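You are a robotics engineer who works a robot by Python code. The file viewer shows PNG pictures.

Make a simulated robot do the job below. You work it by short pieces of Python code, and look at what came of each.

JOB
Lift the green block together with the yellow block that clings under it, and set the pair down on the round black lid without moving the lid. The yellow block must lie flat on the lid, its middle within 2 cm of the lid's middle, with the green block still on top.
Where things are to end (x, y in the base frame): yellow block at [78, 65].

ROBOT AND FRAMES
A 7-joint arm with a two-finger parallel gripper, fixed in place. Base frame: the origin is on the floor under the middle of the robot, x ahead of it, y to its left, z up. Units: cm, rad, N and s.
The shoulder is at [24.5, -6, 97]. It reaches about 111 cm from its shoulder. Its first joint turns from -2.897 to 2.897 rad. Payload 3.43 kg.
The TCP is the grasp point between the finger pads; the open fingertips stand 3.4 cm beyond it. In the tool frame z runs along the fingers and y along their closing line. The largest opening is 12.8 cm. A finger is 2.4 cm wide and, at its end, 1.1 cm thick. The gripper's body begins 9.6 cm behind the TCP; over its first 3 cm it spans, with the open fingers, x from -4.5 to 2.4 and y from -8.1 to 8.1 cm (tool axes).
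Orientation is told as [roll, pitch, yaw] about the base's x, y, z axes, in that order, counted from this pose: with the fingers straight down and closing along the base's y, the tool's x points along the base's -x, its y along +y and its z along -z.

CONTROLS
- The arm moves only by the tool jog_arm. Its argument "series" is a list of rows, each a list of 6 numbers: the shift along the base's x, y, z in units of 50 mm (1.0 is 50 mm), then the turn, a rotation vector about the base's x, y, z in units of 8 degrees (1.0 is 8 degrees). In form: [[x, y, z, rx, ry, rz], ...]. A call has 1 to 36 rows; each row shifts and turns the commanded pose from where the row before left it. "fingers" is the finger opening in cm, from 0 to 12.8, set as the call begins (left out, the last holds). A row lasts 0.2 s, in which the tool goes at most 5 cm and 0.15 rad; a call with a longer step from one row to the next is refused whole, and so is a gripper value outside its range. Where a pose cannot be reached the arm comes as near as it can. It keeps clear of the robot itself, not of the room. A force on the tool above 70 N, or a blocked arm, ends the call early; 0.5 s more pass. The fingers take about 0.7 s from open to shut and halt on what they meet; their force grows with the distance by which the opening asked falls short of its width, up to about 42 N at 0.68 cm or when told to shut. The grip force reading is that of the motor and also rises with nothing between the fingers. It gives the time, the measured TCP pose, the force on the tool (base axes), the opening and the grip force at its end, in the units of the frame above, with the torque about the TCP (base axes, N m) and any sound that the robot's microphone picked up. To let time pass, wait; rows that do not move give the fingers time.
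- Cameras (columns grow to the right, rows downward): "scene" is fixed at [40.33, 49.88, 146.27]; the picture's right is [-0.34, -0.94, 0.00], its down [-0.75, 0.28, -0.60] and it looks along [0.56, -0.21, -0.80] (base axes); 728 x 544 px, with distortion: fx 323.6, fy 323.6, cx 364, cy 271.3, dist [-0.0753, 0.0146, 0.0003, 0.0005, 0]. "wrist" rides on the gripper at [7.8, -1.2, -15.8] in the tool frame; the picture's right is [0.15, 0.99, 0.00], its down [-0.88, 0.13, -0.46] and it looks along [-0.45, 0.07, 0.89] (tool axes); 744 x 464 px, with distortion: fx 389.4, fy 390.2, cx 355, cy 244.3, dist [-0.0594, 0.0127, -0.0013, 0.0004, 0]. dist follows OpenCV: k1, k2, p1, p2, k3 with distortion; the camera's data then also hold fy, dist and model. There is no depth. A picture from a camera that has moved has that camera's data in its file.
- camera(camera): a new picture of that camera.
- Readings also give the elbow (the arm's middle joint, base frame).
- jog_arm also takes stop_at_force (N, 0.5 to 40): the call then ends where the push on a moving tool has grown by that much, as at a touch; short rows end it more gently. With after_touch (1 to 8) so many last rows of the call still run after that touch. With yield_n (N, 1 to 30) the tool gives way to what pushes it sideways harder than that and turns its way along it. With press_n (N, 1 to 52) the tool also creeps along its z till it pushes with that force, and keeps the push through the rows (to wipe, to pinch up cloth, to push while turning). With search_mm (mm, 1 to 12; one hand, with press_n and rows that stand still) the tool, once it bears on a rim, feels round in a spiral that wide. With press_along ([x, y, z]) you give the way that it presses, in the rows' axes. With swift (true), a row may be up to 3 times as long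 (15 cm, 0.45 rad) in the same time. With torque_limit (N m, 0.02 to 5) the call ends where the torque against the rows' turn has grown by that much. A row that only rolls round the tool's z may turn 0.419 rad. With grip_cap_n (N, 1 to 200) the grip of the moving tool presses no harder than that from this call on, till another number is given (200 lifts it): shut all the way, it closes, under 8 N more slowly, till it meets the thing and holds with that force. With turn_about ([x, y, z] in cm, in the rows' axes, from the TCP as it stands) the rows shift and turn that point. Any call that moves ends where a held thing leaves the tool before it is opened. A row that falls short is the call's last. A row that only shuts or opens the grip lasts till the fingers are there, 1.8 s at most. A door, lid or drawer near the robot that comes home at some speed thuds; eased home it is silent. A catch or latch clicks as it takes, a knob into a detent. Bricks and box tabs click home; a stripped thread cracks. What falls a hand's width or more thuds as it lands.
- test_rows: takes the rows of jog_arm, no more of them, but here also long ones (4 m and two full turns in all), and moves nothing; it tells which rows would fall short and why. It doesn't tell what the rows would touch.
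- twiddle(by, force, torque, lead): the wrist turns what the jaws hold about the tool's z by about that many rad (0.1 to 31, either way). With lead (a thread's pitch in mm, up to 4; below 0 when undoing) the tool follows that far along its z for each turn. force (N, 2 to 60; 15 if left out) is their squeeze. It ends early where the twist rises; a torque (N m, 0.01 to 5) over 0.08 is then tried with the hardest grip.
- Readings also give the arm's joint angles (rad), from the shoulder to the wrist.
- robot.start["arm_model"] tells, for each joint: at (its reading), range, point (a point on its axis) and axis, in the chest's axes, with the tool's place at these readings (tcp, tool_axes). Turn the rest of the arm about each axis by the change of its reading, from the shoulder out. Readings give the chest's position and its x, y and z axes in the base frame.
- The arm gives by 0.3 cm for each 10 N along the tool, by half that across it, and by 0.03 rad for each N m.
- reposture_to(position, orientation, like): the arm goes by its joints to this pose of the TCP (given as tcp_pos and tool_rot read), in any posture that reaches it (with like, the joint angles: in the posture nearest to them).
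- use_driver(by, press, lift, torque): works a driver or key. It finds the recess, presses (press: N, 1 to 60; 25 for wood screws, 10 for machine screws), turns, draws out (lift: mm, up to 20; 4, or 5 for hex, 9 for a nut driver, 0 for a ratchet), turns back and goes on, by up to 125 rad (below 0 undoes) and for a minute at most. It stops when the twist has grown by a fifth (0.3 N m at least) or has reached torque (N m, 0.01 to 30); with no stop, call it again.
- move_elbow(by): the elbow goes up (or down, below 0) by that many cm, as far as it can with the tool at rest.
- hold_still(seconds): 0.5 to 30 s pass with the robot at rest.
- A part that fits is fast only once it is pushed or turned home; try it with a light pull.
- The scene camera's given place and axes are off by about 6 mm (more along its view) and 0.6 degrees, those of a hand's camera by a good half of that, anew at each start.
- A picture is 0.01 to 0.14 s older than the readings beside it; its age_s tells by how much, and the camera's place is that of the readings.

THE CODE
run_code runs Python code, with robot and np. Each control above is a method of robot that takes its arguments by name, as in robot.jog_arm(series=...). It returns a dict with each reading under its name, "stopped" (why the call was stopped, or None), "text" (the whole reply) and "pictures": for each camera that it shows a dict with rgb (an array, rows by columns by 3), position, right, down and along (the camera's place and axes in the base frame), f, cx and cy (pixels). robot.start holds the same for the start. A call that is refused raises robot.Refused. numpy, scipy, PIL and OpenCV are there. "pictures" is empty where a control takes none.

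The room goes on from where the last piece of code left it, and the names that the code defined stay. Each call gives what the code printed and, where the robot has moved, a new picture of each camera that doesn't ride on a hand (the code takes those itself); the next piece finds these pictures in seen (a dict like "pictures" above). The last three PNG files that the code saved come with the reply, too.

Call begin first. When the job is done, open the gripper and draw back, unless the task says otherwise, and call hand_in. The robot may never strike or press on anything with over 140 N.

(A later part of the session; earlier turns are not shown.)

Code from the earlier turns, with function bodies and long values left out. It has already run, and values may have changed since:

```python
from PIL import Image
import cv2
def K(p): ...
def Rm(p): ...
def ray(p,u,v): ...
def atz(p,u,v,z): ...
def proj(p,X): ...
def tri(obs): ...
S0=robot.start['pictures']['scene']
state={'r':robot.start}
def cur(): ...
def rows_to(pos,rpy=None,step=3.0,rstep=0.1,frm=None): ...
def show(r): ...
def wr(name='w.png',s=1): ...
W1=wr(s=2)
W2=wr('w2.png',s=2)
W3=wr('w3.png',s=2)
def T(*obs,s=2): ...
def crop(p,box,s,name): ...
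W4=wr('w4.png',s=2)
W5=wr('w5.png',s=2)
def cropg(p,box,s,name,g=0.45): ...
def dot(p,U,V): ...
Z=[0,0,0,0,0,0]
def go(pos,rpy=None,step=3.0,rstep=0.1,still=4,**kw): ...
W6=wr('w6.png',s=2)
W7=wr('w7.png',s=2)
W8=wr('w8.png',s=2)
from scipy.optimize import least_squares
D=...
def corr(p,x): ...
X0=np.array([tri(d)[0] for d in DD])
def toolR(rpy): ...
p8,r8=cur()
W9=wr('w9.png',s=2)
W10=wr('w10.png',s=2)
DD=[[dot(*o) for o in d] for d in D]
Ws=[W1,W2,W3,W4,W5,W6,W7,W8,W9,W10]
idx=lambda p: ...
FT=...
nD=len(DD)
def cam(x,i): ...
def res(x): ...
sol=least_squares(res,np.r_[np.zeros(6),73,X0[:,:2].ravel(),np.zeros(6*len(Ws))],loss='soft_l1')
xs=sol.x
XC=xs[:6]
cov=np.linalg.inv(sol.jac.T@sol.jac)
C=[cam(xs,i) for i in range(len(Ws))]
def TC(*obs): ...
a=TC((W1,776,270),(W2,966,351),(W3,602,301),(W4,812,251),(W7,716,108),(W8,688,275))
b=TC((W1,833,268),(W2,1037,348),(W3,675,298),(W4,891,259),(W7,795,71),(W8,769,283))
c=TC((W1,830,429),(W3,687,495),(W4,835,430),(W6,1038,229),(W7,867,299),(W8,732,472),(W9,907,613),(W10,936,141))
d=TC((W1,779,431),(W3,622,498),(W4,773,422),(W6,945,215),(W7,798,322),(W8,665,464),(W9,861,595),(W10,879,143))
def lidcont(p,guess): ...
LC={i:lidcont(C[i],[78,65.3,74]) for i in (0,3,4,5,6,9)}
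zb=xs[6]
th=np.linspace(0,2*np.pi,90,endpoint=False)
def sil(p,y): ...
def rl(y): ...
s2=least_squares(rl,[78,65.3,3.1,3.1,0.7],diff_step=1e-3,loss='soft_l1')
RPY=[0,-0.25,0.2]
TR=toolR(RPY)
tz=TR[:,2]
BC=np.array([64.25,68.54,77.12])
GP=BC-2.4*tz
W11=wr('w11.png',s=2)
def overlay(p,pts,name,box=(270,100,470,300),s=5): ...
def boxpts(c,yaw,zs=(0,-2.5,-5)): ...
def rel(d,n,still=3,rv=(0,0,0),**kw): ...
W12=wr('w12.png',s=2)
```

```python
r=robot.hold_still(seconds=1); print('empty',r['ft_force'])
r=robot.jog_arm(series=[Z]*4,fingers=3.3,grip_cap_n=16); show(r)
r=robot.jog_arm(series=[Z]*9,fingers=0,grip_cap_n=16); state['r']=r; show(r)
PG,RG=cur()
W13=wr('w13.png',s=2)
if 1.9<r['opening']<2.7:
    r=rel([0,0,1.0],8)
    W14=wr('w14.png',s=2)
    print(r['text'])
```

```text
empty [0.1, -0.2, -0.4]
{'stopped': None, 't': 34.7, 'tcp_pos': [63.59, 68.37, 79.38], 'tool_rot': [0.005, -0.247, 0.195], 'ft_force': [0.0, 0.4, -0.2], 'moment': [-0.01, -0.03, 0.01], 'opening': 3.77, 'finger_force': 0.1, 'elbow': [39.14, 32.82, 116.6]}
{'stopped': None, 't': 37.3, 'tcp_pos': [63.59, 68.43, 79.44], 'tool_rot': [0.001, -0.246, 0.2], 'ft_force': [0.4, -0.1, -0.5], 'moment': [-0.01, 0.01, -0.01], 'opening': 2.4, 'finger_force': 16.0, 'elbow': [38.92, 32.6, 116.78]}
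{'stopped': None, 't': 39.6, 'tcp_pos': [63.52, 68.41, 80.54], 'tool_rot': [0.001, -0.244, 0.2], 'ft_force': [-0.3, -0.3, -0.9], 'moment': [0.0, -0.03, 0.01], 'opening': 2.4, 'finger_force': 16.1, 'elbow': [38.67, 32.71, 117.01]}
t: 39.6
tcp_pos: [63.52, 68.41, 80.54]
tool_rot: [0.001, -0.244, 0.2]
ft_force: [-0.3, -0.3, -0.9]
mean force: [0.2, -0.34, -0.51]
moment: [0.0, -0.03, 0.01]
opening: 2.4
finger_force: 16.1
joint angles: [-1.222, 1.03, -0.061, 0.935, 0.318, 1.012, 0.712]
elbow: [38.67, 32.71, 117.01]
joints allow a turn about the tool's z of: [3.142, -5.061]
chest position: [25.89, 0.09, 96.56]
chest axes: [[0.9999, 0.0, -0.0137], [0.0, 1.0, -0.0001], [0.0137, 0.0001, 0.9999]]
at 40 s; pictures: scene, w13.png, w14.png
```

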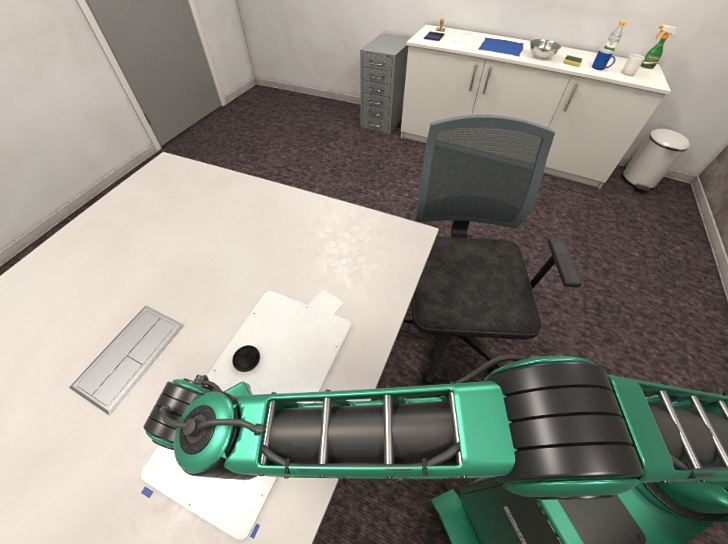

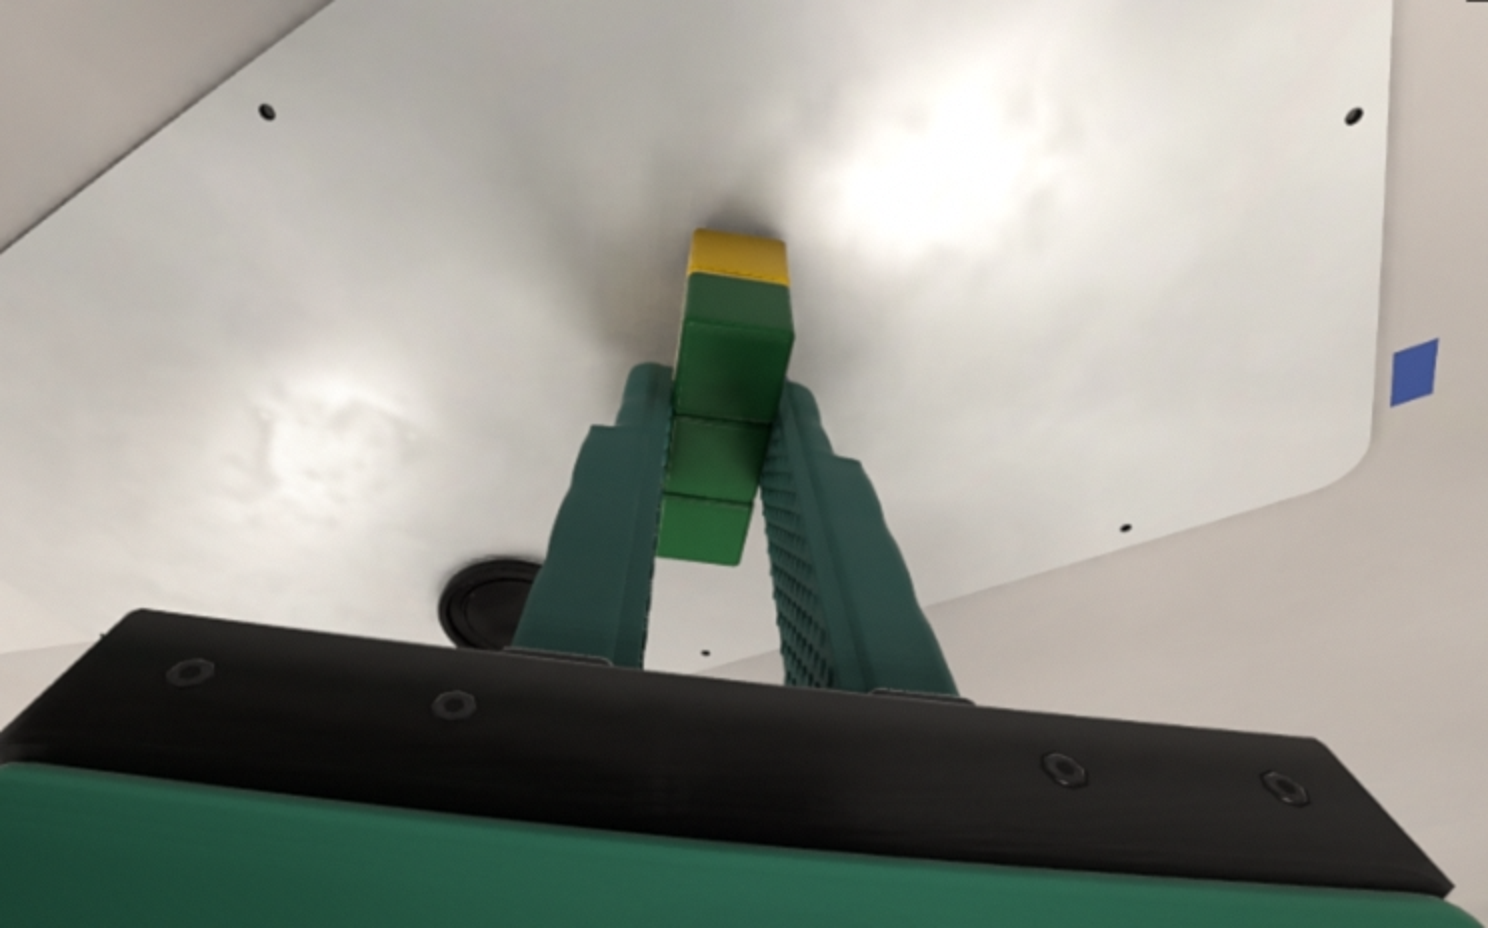

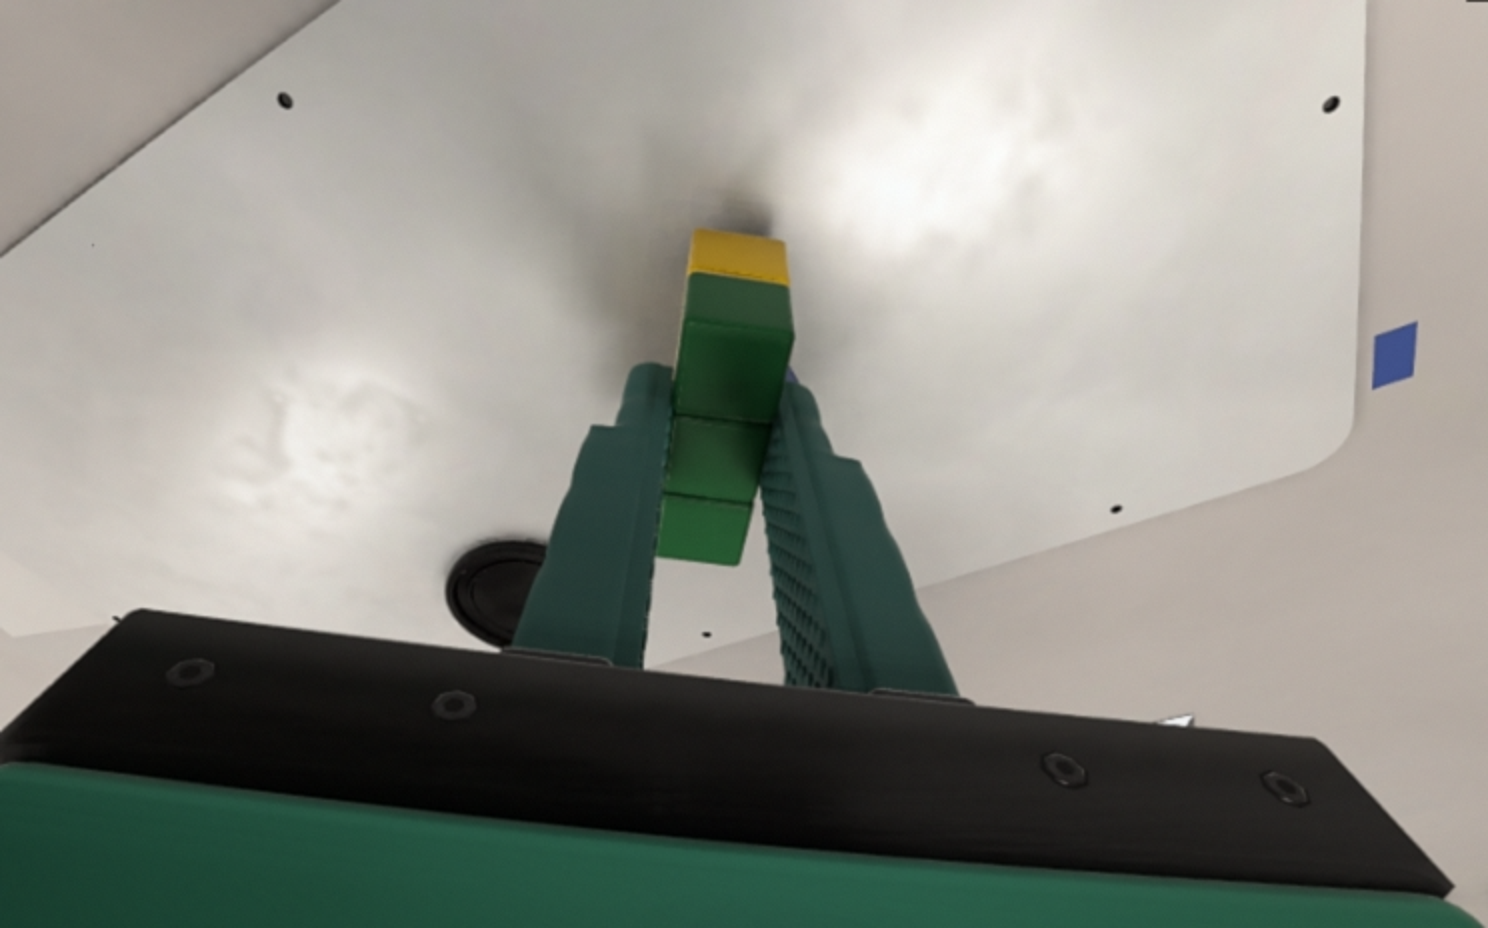

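```python
OFF=np.array([64.32,68.58,0])-[PG[0],PG[1],0]
TG=np.array([78.13,65.42,PG[2]])-OFF; print(TG)
r=rel([0,0,1.5],6)
p,_=cur(); d=TG+[0,0,2.5]-p
n=26; wgt=np.sin(np.pi*(np.arange(n)+.5)/n); wgt/=wgt.sum()
rows=[list(d*k/5)+[0,0,0] for k in wgt]+[Z]*4
t=robot.test_rows(series=rows)['text']; print(t)
if 'every row' in t:
    r=robot.jog_arm(series=rows); state['r']=r; print(r['text'])
W15=wr('w15.png',s=2)
circ=np.c_[78.138+3.215*np.cos(th),65.434+3.215*np.sin(th),0*th+73.77][::3]
overlay(W15,circ,'o.png',box=(270,80,470,280))
```

```text
[77.4  65.27 79.44]
{'stopped': None, 't': 41.5, 'tcp_pos': [63.68, 68.42, 81.89], 'tool_rot': [0.001, -0.244, 0.2], 'ft_force': [-0.8, 0.2, -0.7], 'moment': [0.0, 0.02, 0.01], 'opening': 2.4, 'finger_force': 16.0, 'elbow': [38.79, 32.52, 117.5]}
every row is in reach
t: 47.6
tcp_pos: [77.43, 65.35, 81.92]
tool_rot: [0.001, -0.244, 0.2]
ft_force: [-0.2, -0.2, -0.3]
mean force: [0.21, 0.36, -0.56]
moment: [0.01, -0.02, -0.01]
opening: 2.4
finger_force: 16.1
joint angles: [-1.052, 1.157, -0.117, 0.632, 0.213, 1.169, 0.613]
elbow: [46.42, 31.29, 111.69]
joints allow a turn about the tool's z of: [2.793, -4.363]
chest position: [25.89, 0.09, 96.56]
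chest axes: [[0.9999, 0.0, -0.0138], [0.0, 1.0, -0.0001], [0.0138, 0.0001, 0.9999]]
at 48 s; pictures: scene, w15.png, o.png
```

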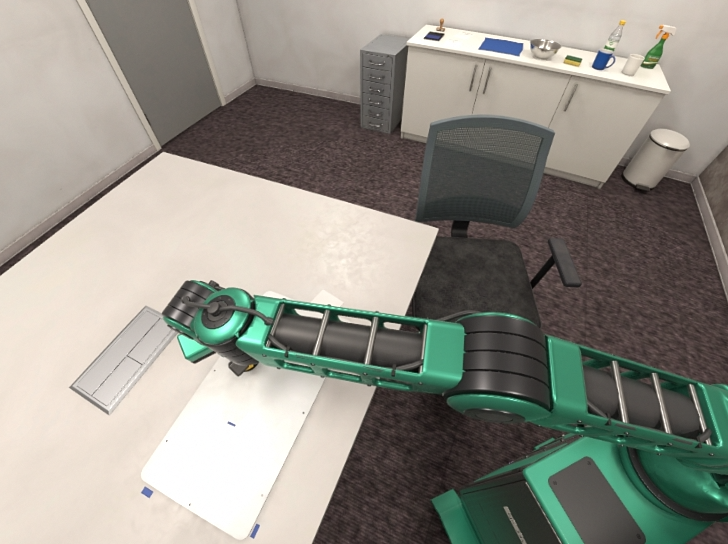

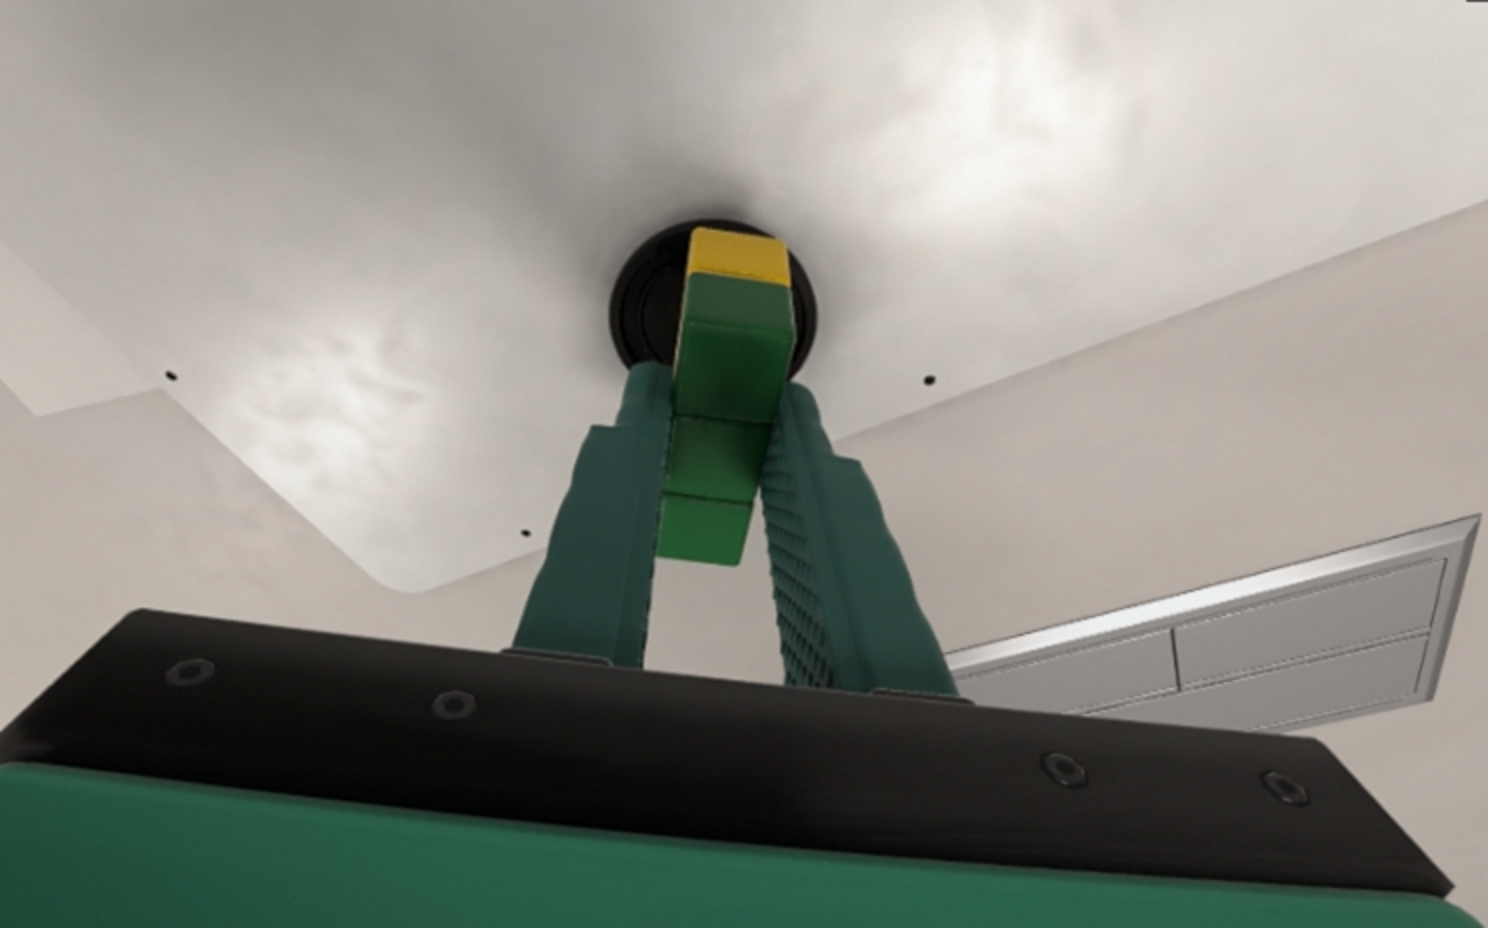

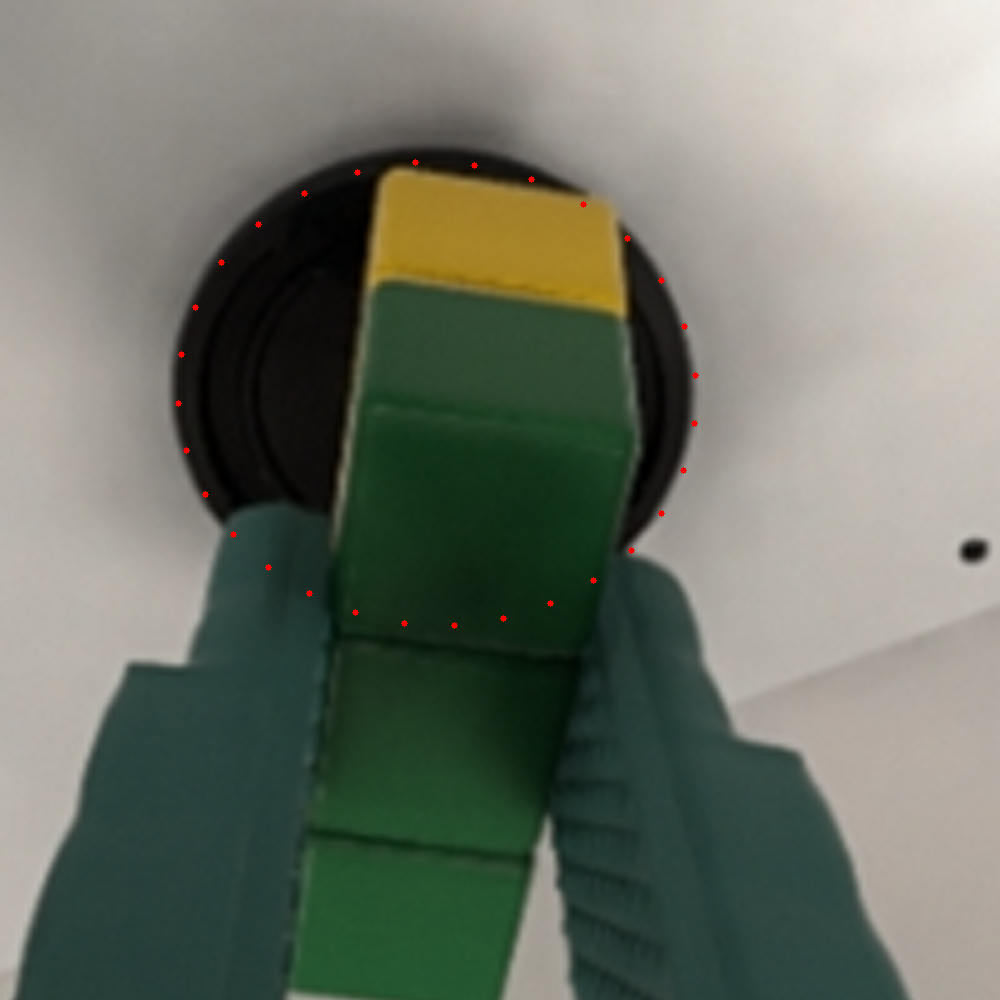

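```python
h=lambda U:(U+.5)/2-.5
def blk(W,dz):
    q=corr(W,XC)
    A=atz(q,h(686),h(320),78.03+dz);B=atz(q,h(795),h(333),78.03+dz);Cc=atz(q,h(740),h(566),78.03+dz);Dd=atz(q,h(655),h(557),78.03+dz)
    Y1=atz(q,h(693),h(228),73.2+dz);Y2=atz(q,h(786),h(240),73.2+dz)
    print(np.round([A,B,Cc,Dd,Y1,Y2],2), (A+B+Cc+Dd)/4)
blk(W13,0); blk(W15,81.92-79.44)
q=corr(W15,XC)
print(atz(q,h(609),h(314),73.5),atz(q,h(818),h(314),73.5),atz(q,h(712),h(218.5),73.2))
for U,V in ((171,375.5),(929.5,380),(525.5,533)):
    _,u,v=dot(W15,U,V); print(atz(q,u,v,zb))
```

```text
[[60.91 66.72 78.03]
 [60.39 69.02 78.03]
 [67.61 70.51 78.03]
 [68.12 68.2  78.03]
 [60.91 66.64 73.2 ]
 [60.38 69.04 73.2 ]] [64.25750469 68.6119597  78.03      ]
[[74.63 63.73 80.51]
 [74.1  66.02 80.51]
 [81.29 67.52 80.51]
 [81.81 65.23 80.51]
 [74.64 63.65 75.68]
 [74.1  66.04 75.68]] [77.95562267 65.62569075 80.51      ]
[79.07964345 62.26472754 73.5       ] [76.79032609 68.37235794 73.5       ] [75.19306344 64.29496641 73.2       ]
[86.9157315  48.22449613 73.21330163]
[77.83741512 72.94711375 73.21330163]
[89.90328362 61.58473846 73.21330163]
at 48 s; pictures: none, as the robot has not moved
```

```python
r=rel([0.17,-0.24,-1.0],6,still=4)
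W16=wr('w16.png',s=2)
blk(W16,r['tcp_pos'][2]-79.44)
r=rel([0,0,-1.5],24,still=0,stop_at_force=2.0)
print(r['text'])
r=robot.hold_still(seconds=1); state['r']=r; show(r)
W17=wr('w17.png',s=2)
```

```text
{'stopped': None, 't': 49.7, 'tcp_pos': [77.61, 65.17, 80.99], 'tool_rot': [0.001, -0.244, 0.2], 'ft_force': [-0.4, 0.1, -0.8], 'moment': [0.01, 0.03, 0.02], 'opening': 2.4, 'finger_force': 15.9, 'elbow': [46.54, 31.47, 111.57]}
[[74.92 63.39 79.58]
 [74.39 65.68 79.58]
 [81.6  67.18 79.58]
 [82.11 64.88 79.58]
 [74.92 63.3  74.75]
 [74.38 65.7  74.75]] [78.25380828 65.28077735 79.58      ]
{'stopped': "stopped in row 15: the force on the tool changed by as much as was asked; the commanded pose now lies on the row's line, as far along as the tool got", 't': 53.1, 'tcp_pos': [77.56, 65.09, 80.12], 'tool_rot': [0.001, -0.246, 0.2], 'ft_force': [1.0, -0.4, 0.5], 'moment': [0.0, -0.03, 0.0], 'opening': 2.4, 'finger_force': 16.1, 'elbow': [46.46, 31.42, 111.11]}
t: 53.1
tcp_pos: [77.56, 65.09, 80.12]
tool_rot: [0.001, -0.246, 0.2]
ft_force: [1.0, -0.4, 0.5]
moment: [0.0, -0.03, 0.0]
opening: 2.4
finger_force: 16.1
joint angles: [-1.047, 1.162, -0.108, 0.661, 0.215, 1.131, 0.611]
elbow: [46.46, 31.42, 111.11]
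joints allow a turn about the tool's z of: [2.793, -4.363]
chest position: [25.89, 0.09, 96.56]
chest axes: [[0.9999, 0.0, -0.0138], [0.0, 1.0, -0.0001], [0.0138, 0.0001, 0.9999]]
stopped in row 15: the force on the tool changed by as much as was asked; the commanded pose now lies on the row's line, as far along as the tool got
{'stopped': None, 't': 54.1, 'tcp_pos': [77.52, 65.1, 80.1], 'tool_rot': [0.001, -0.244, 0.2], 'ft_force': [0.6, 0.6, -0.3], 'moment': [0.0, 0.0, 0.01], 'opening': 2.4, 'finger_force': 15.8, 'elbow': [46.7, 31.42, 110.91]}
at 54 s; pictures: scene, w16.png, w17.png
```

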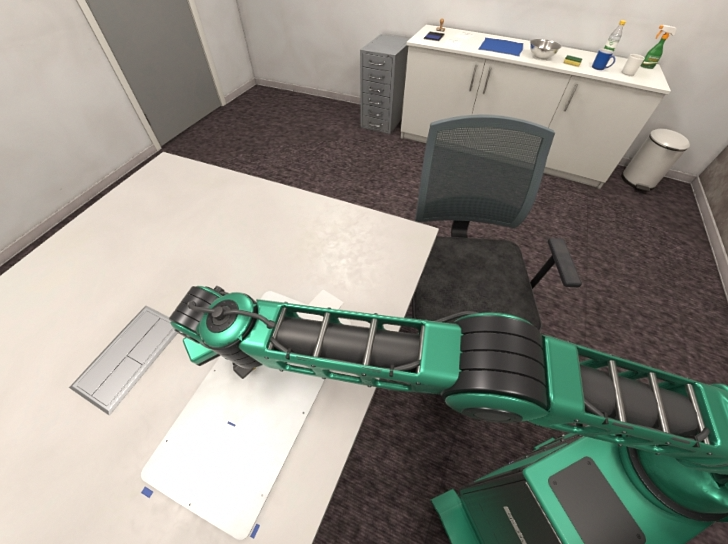

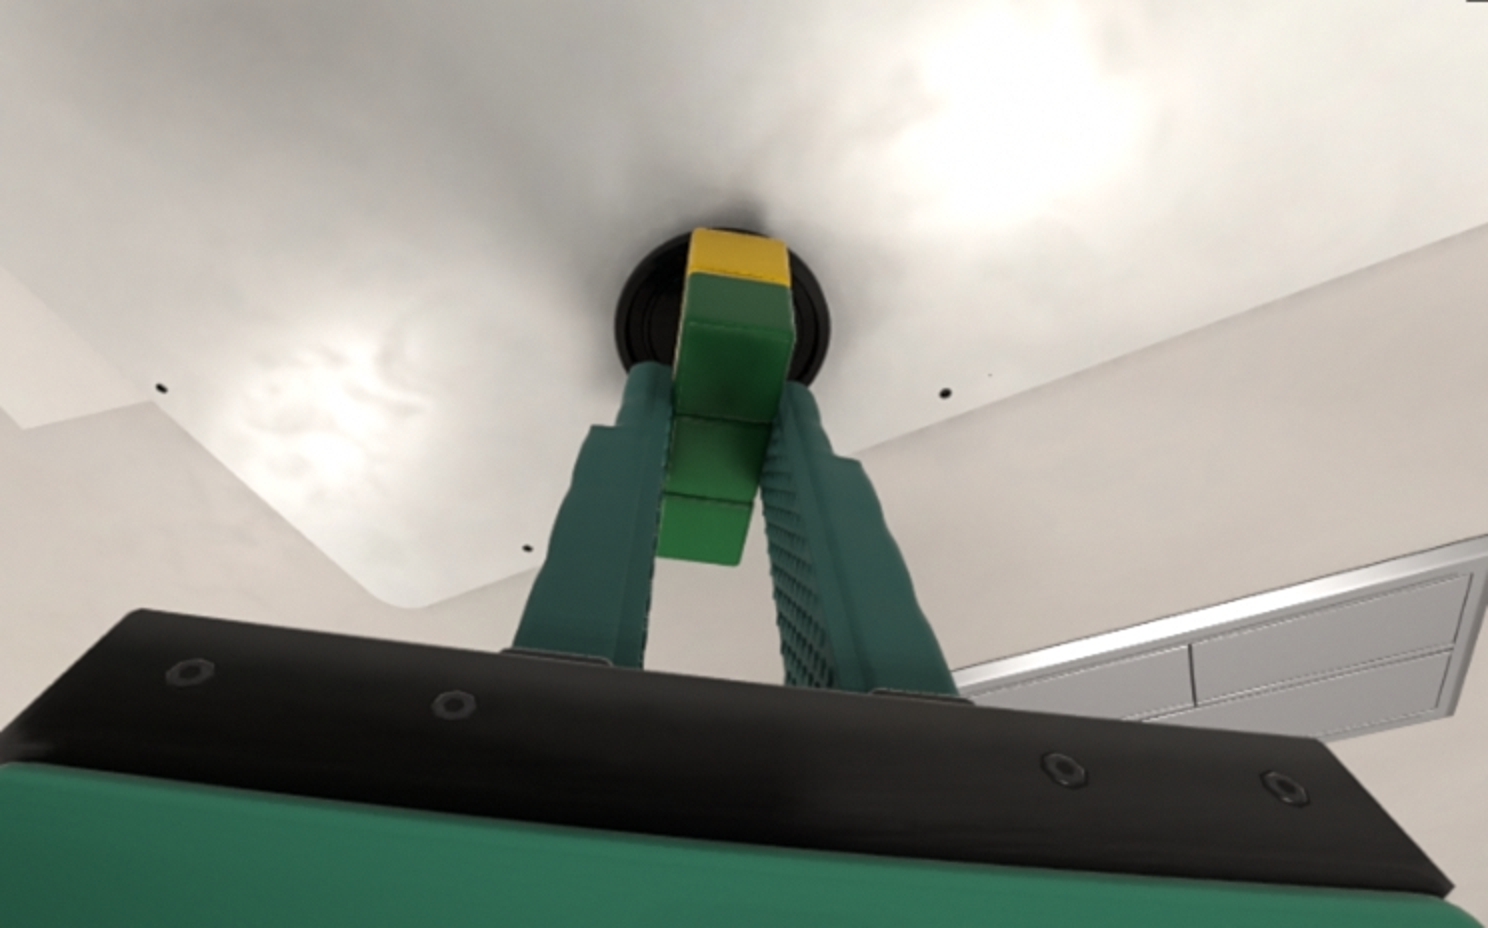

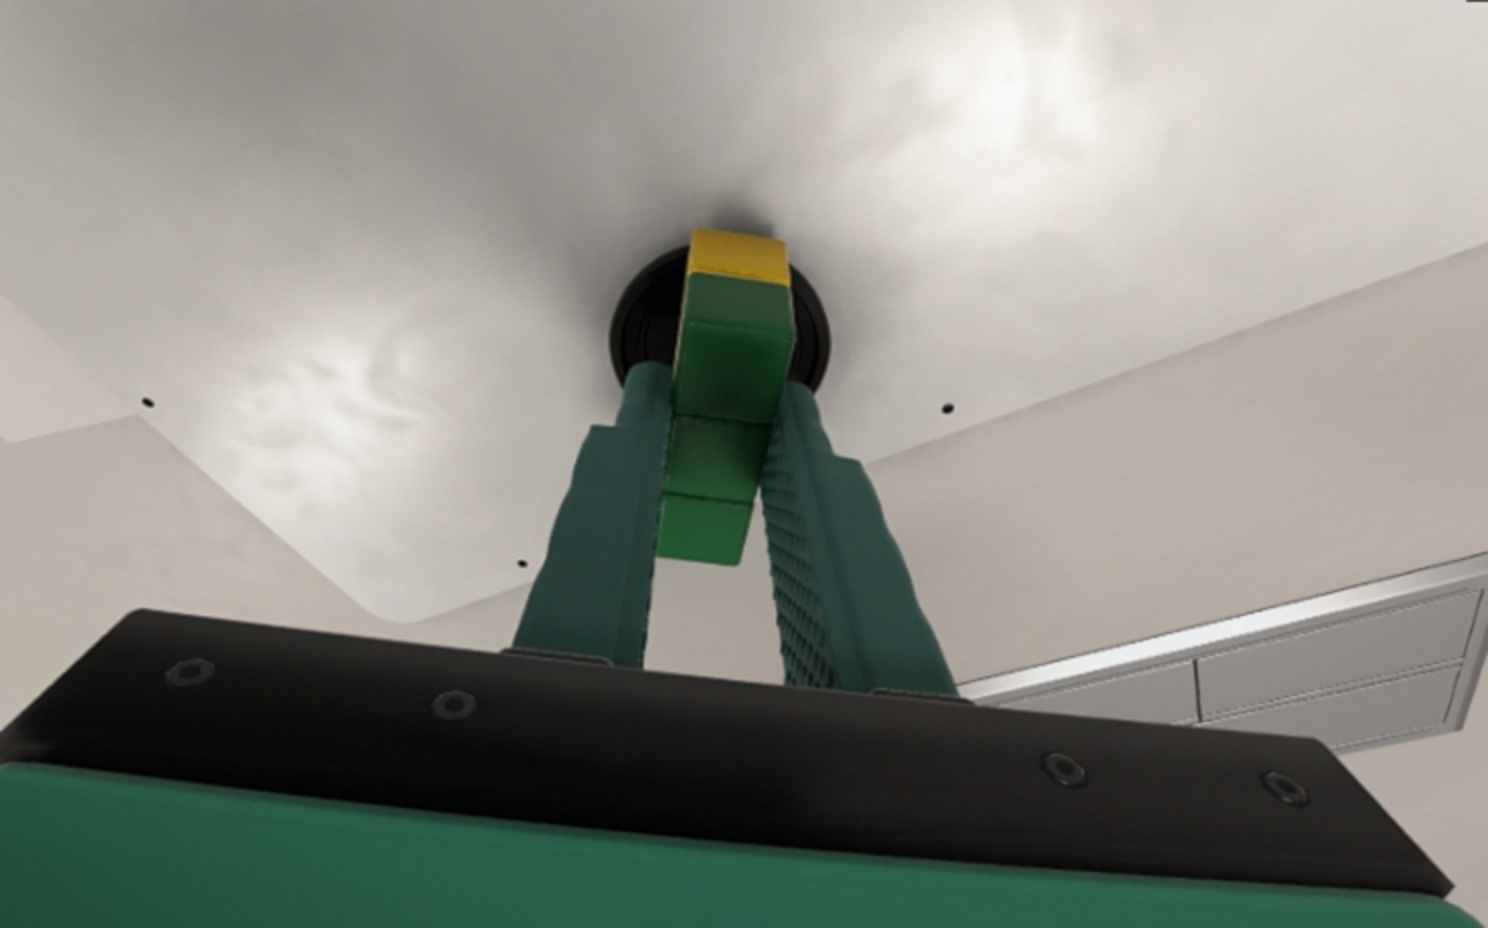

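```python
r=rel([0,0,-0.3],10,still=0,stop_at_force=3.0)
r=robot.hold_still(seconds=1.5); state['r']=r; show(r)
W18=wr('w18.png',s=2)
blk(W18,r['tcp_pos'][2]-79.44)
```

```text
{'stopped': "stopped in row 8: the force on the tool changed by as much as was asked; the commanded pose now lies on the row's line, as far along as the tool got", 't': 56.2, 'tcp_pos': [77.64, 65.04, 80.18], 'tool_rot': [0.001, -0.244, 0.2], 'ft_force': [-0.1, -0.6, 0.6], 'moment': [0.01, -0.01, 0.02], 'opening': 2.4, 'finger_force': 16.9, 'elbow': [46.68, 31.32, 111.33]}
{'stopped': None, 't': 57.7, 'tcp_pos': [77.6, 65.25, 80.2], 'tool_rot': [0.001, -0.244, 0.2], 'ft_force': [0.3, -0.8, 0.4], 'moment': [-0.02, 0.0, 0.01], 'opening': 2.4, 'finger_force': 16.5, 'elbow': [46.67, 31.64, 111.27]}
[[74.84 63.42 78.79]
 [74.31 65.71 78.79]
 [81.49 67.2  78.79]
 [82.01 64.9  78.79]
 [74.86 63.34 73.96]
 [74.32 65.73 73.96]] [78.16403249 65.30809546 78.79      ]
at 58 s; pictures: scene, w18.png
```

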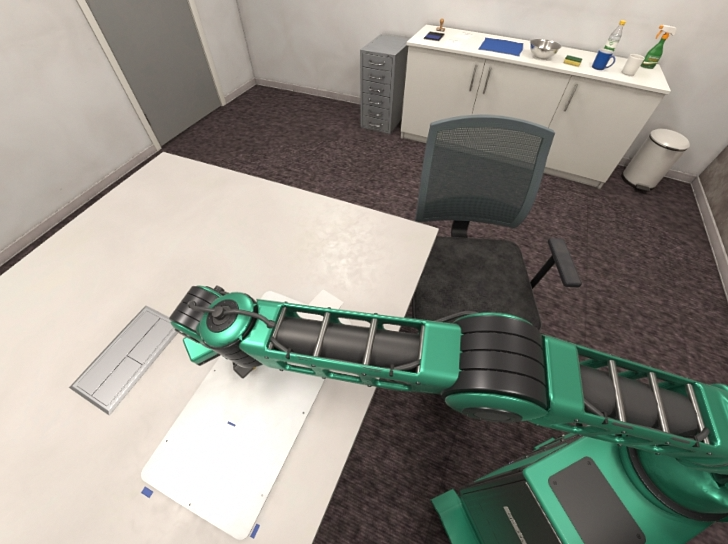

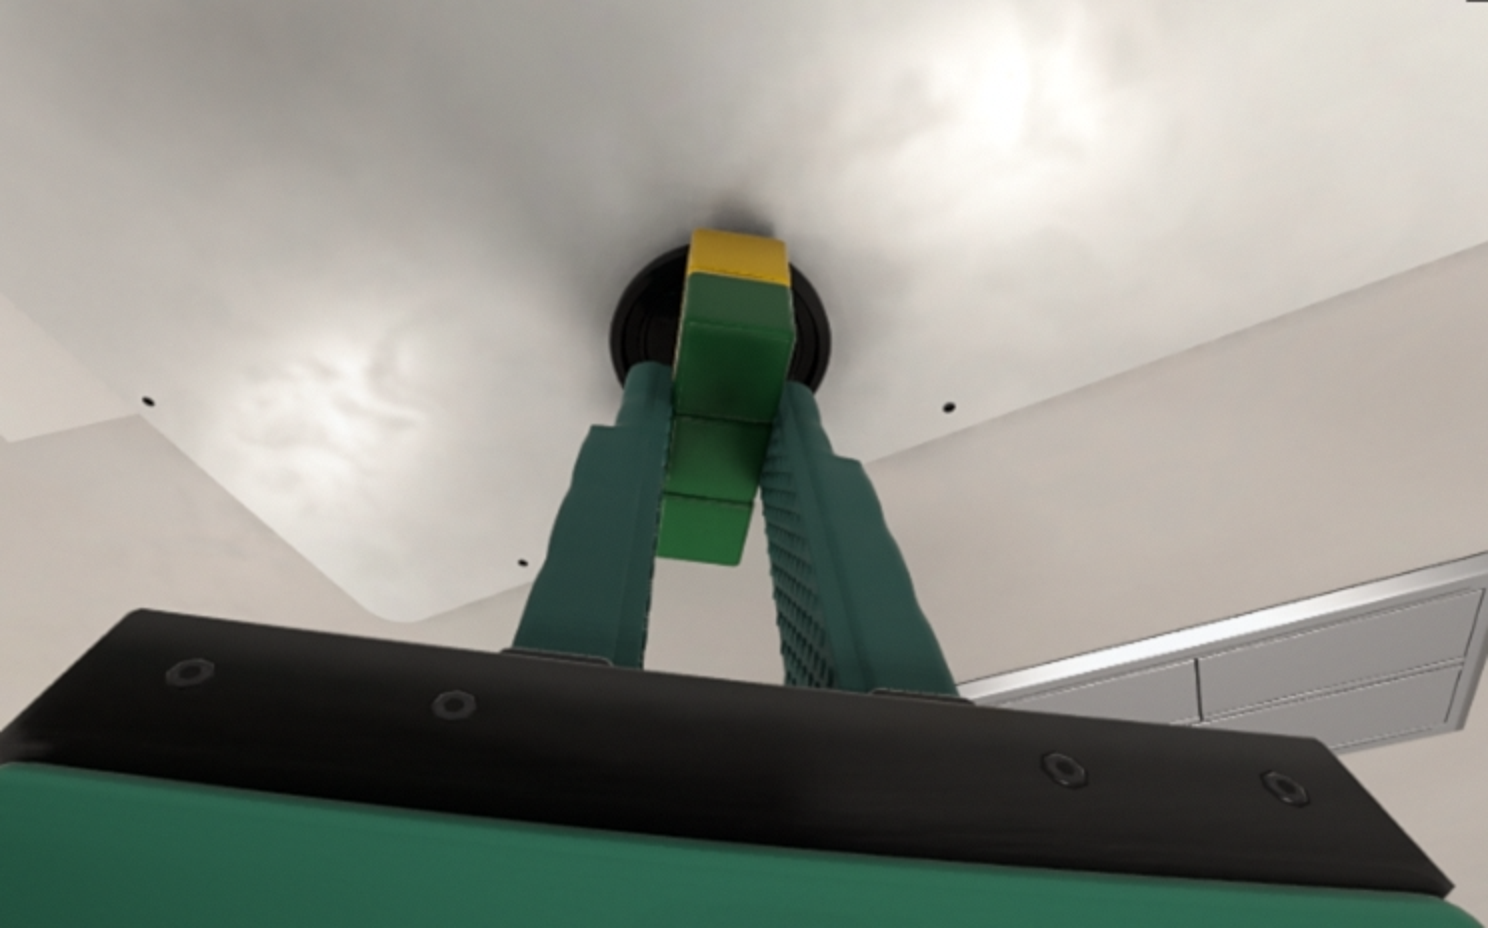

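```python
r=robot.jog_arm(series=[Z]*5,fingers=3.0); show(r)
r=robot.jog_arm(series=[Z]*7,fingers=6.5); state['r']=r; show(r)
W19=wr('w19.png',s=2)
if r['opening']>5.5:
    r=rel([-0.8,-0.15,6],8,still=4)
    print(r['text'])
    W20=wr('w20.png',s=2)
```

```text
{'stopped': None, 't': 59.2, 'tcp_pos': [77.65, 65.17, 80.19], 'tool_rot': [0.006, -0.247, 0.196], 'ft_force': [-0.8, -0.1, -0.1], 'moment': [-0.04, 0.02, -0.01], 'opening': 3.1, 'finger_force': 0.2, 'elbow': [46.75, 31.61, 111.63]}
{'stopped': None, 't': 61.2, 'tcp_pos': [77.56, 65.09, 80.17], 'tool_rot': [0.006, -0.245, 0.196], 'ft_force': [0.0, 0.2, 0.2], 'moment': [0.03, 0.0, 0.01], 'opening': 6.5, 'finger_force': 0.1, 'elbow': [46.75, 31.61, 111.63]}
{'stopped': None, 't': 63.7, 'tcp_pos': [76.79, 64.88, 86.23], 'tool_rot': [0.006, -0.245, 0.196], 'ft_force': [0.1, -0.1, -0.1], 'moment': [0.02, 0.01, 0.0], 'opening': 6.5, 'finger_force': 0.1, 'elbow': [45.6, 30.57, 114.27]}
t: 63.7
tcp_pos: [76.79, 64.88, 86.23]
tool_rot: [0.006, -0.245, 0.196]
ft_force: [0.1, -0.1, -0.1]
mean force: [-0.16, -0.11, 0.22]
moment: [0.02, 0.01, 0.0]
opening: 6.5
finger_force: 0.1
joint angles: [-1.058, 1.098, -0.12, 0.649, 0.218, 1.206, 0.604]
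elbow: [45.6, 30.57, 114.27]
joints allow a turn about the tool's z of: [2.793, -4.363]
chest position: [25.89, 0.09, 96.56]
chest axes: [[0.9999, 0.0, -0.0138], [0.0, 1.0, -0.0001], [0.0138, 0.0001, 0.9999]]
at 64 s; pictures: scene, w19.png, w20.png
```

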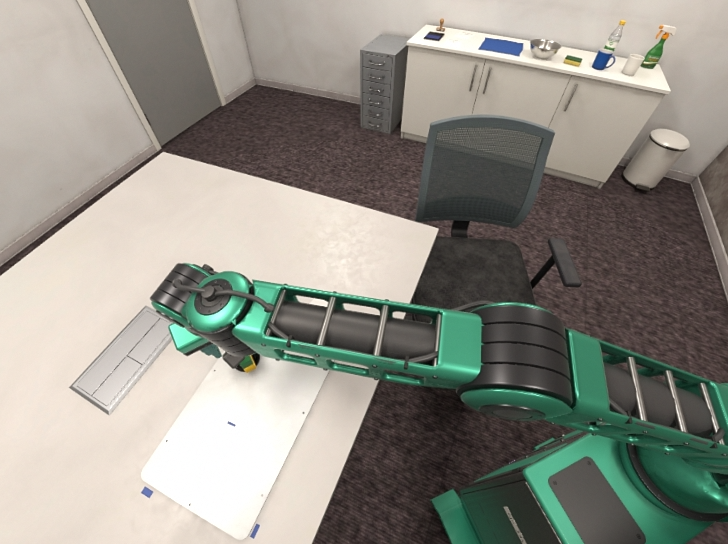

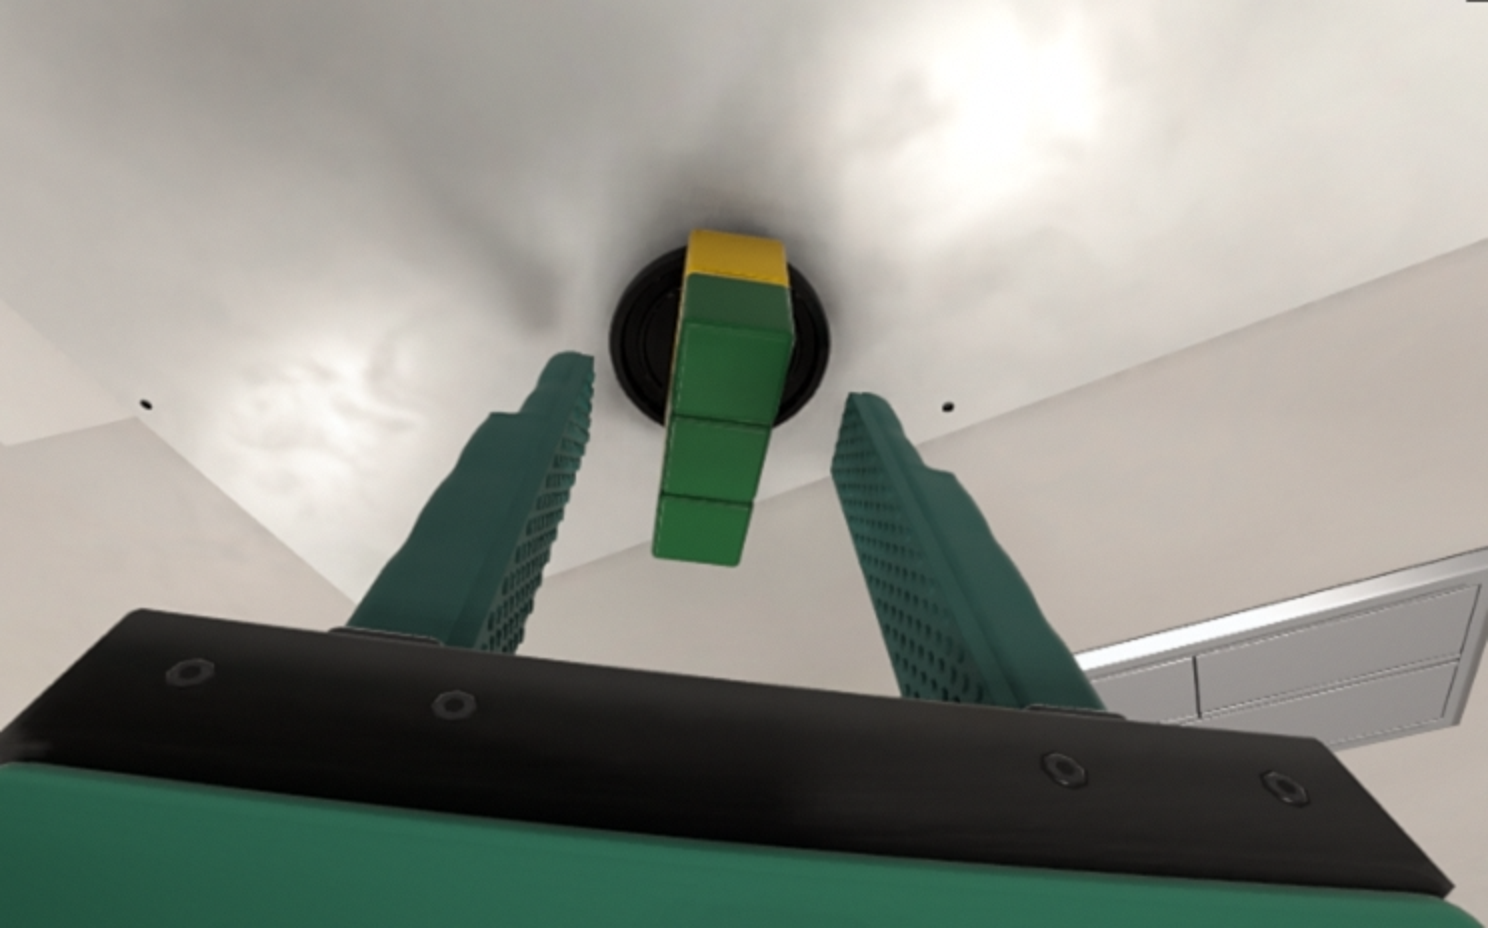

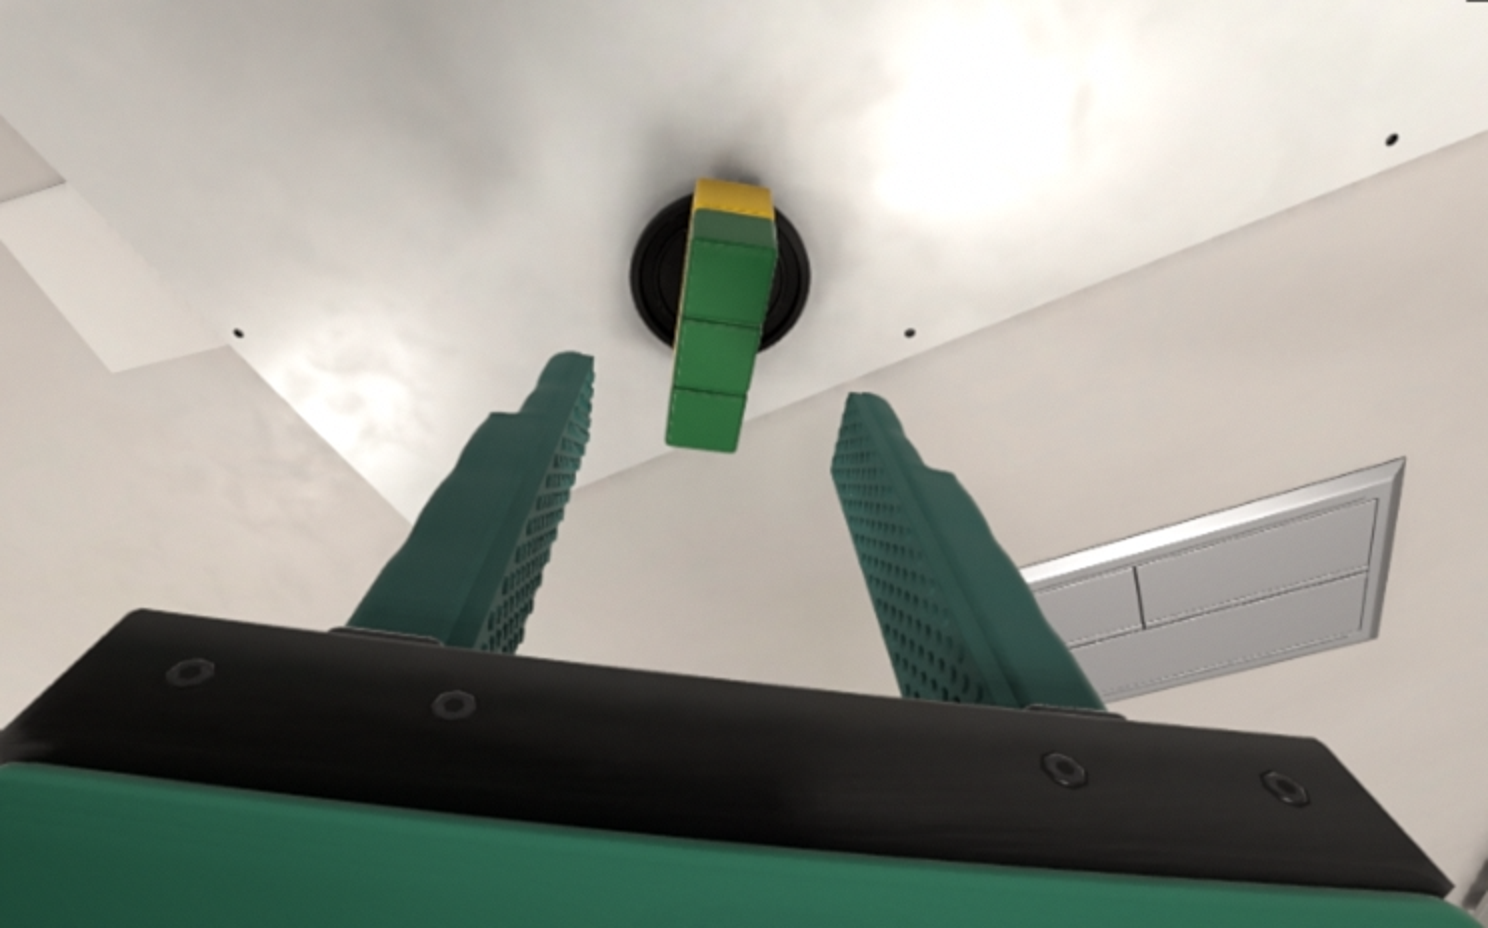

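```python
r=go([75,58,88],[0,-0.35,1.1],step=2,rstep=0.08,fingers=12.8,still=5)
W21=wr('w21.png',s=2)
circ=np.c_[78.138+3.215*np.cos(th),65.434+3.215*np.sin(th),0*th+73.8][::3]
u,v=proj(W21,[78,65,76])[0].astype(int)
overlay(W21,np.r_[circ,boxpts([78.17,65.3,78.75],0.2,(0,-2.43,-4.86))],'o.png',box=(max(0,u-90),max(0,v-80),u+90,v+80))
r=go([62,40,100],[0,-0.1,0.2],step=3,rstep=0.08,still=5)
r=robot.hold_still(seconds=2)
S1=robot.camera(camera='scene')['pictures']['scene']
Image.fromarray(np.hstack([S0['rgb'][320:450,200:290],S1['rgb'][320:450,200:290]])).resize((1260,910),Image.BICUBIC).save('cmp.png')
```

```text
{'stopped': None, 't': 67.2, 'tcp_pos': [74.93, 57.99, 88.01], 'tool_rot': [0.001, -0.353, 1.106], 'ft_force': [-0.7, 0.5, 0.1], 'moment': [0.01, -0.02, -0.01], 'opening': 12.82, 'finger_force': 0.0, 'elbow': [44.85, 21.38, 127.16]}
{'stopped': None, 't': 70.7, 'tcp_pos': [61.87, 39.91, 99.89], 'tool_rot': [-0.001, -0.102, 0.2], 'ft_force': [-0.1, 0.7, 0.2], 'moment': [-0.02, 0.0, -0.02], 'opening': 12.82, 'finger_force': 0.0, 'elbow': [34.65, 9.57, 138.85]}
at 73 s; pictures: scene, w21.png, o.png, cmp.png
```

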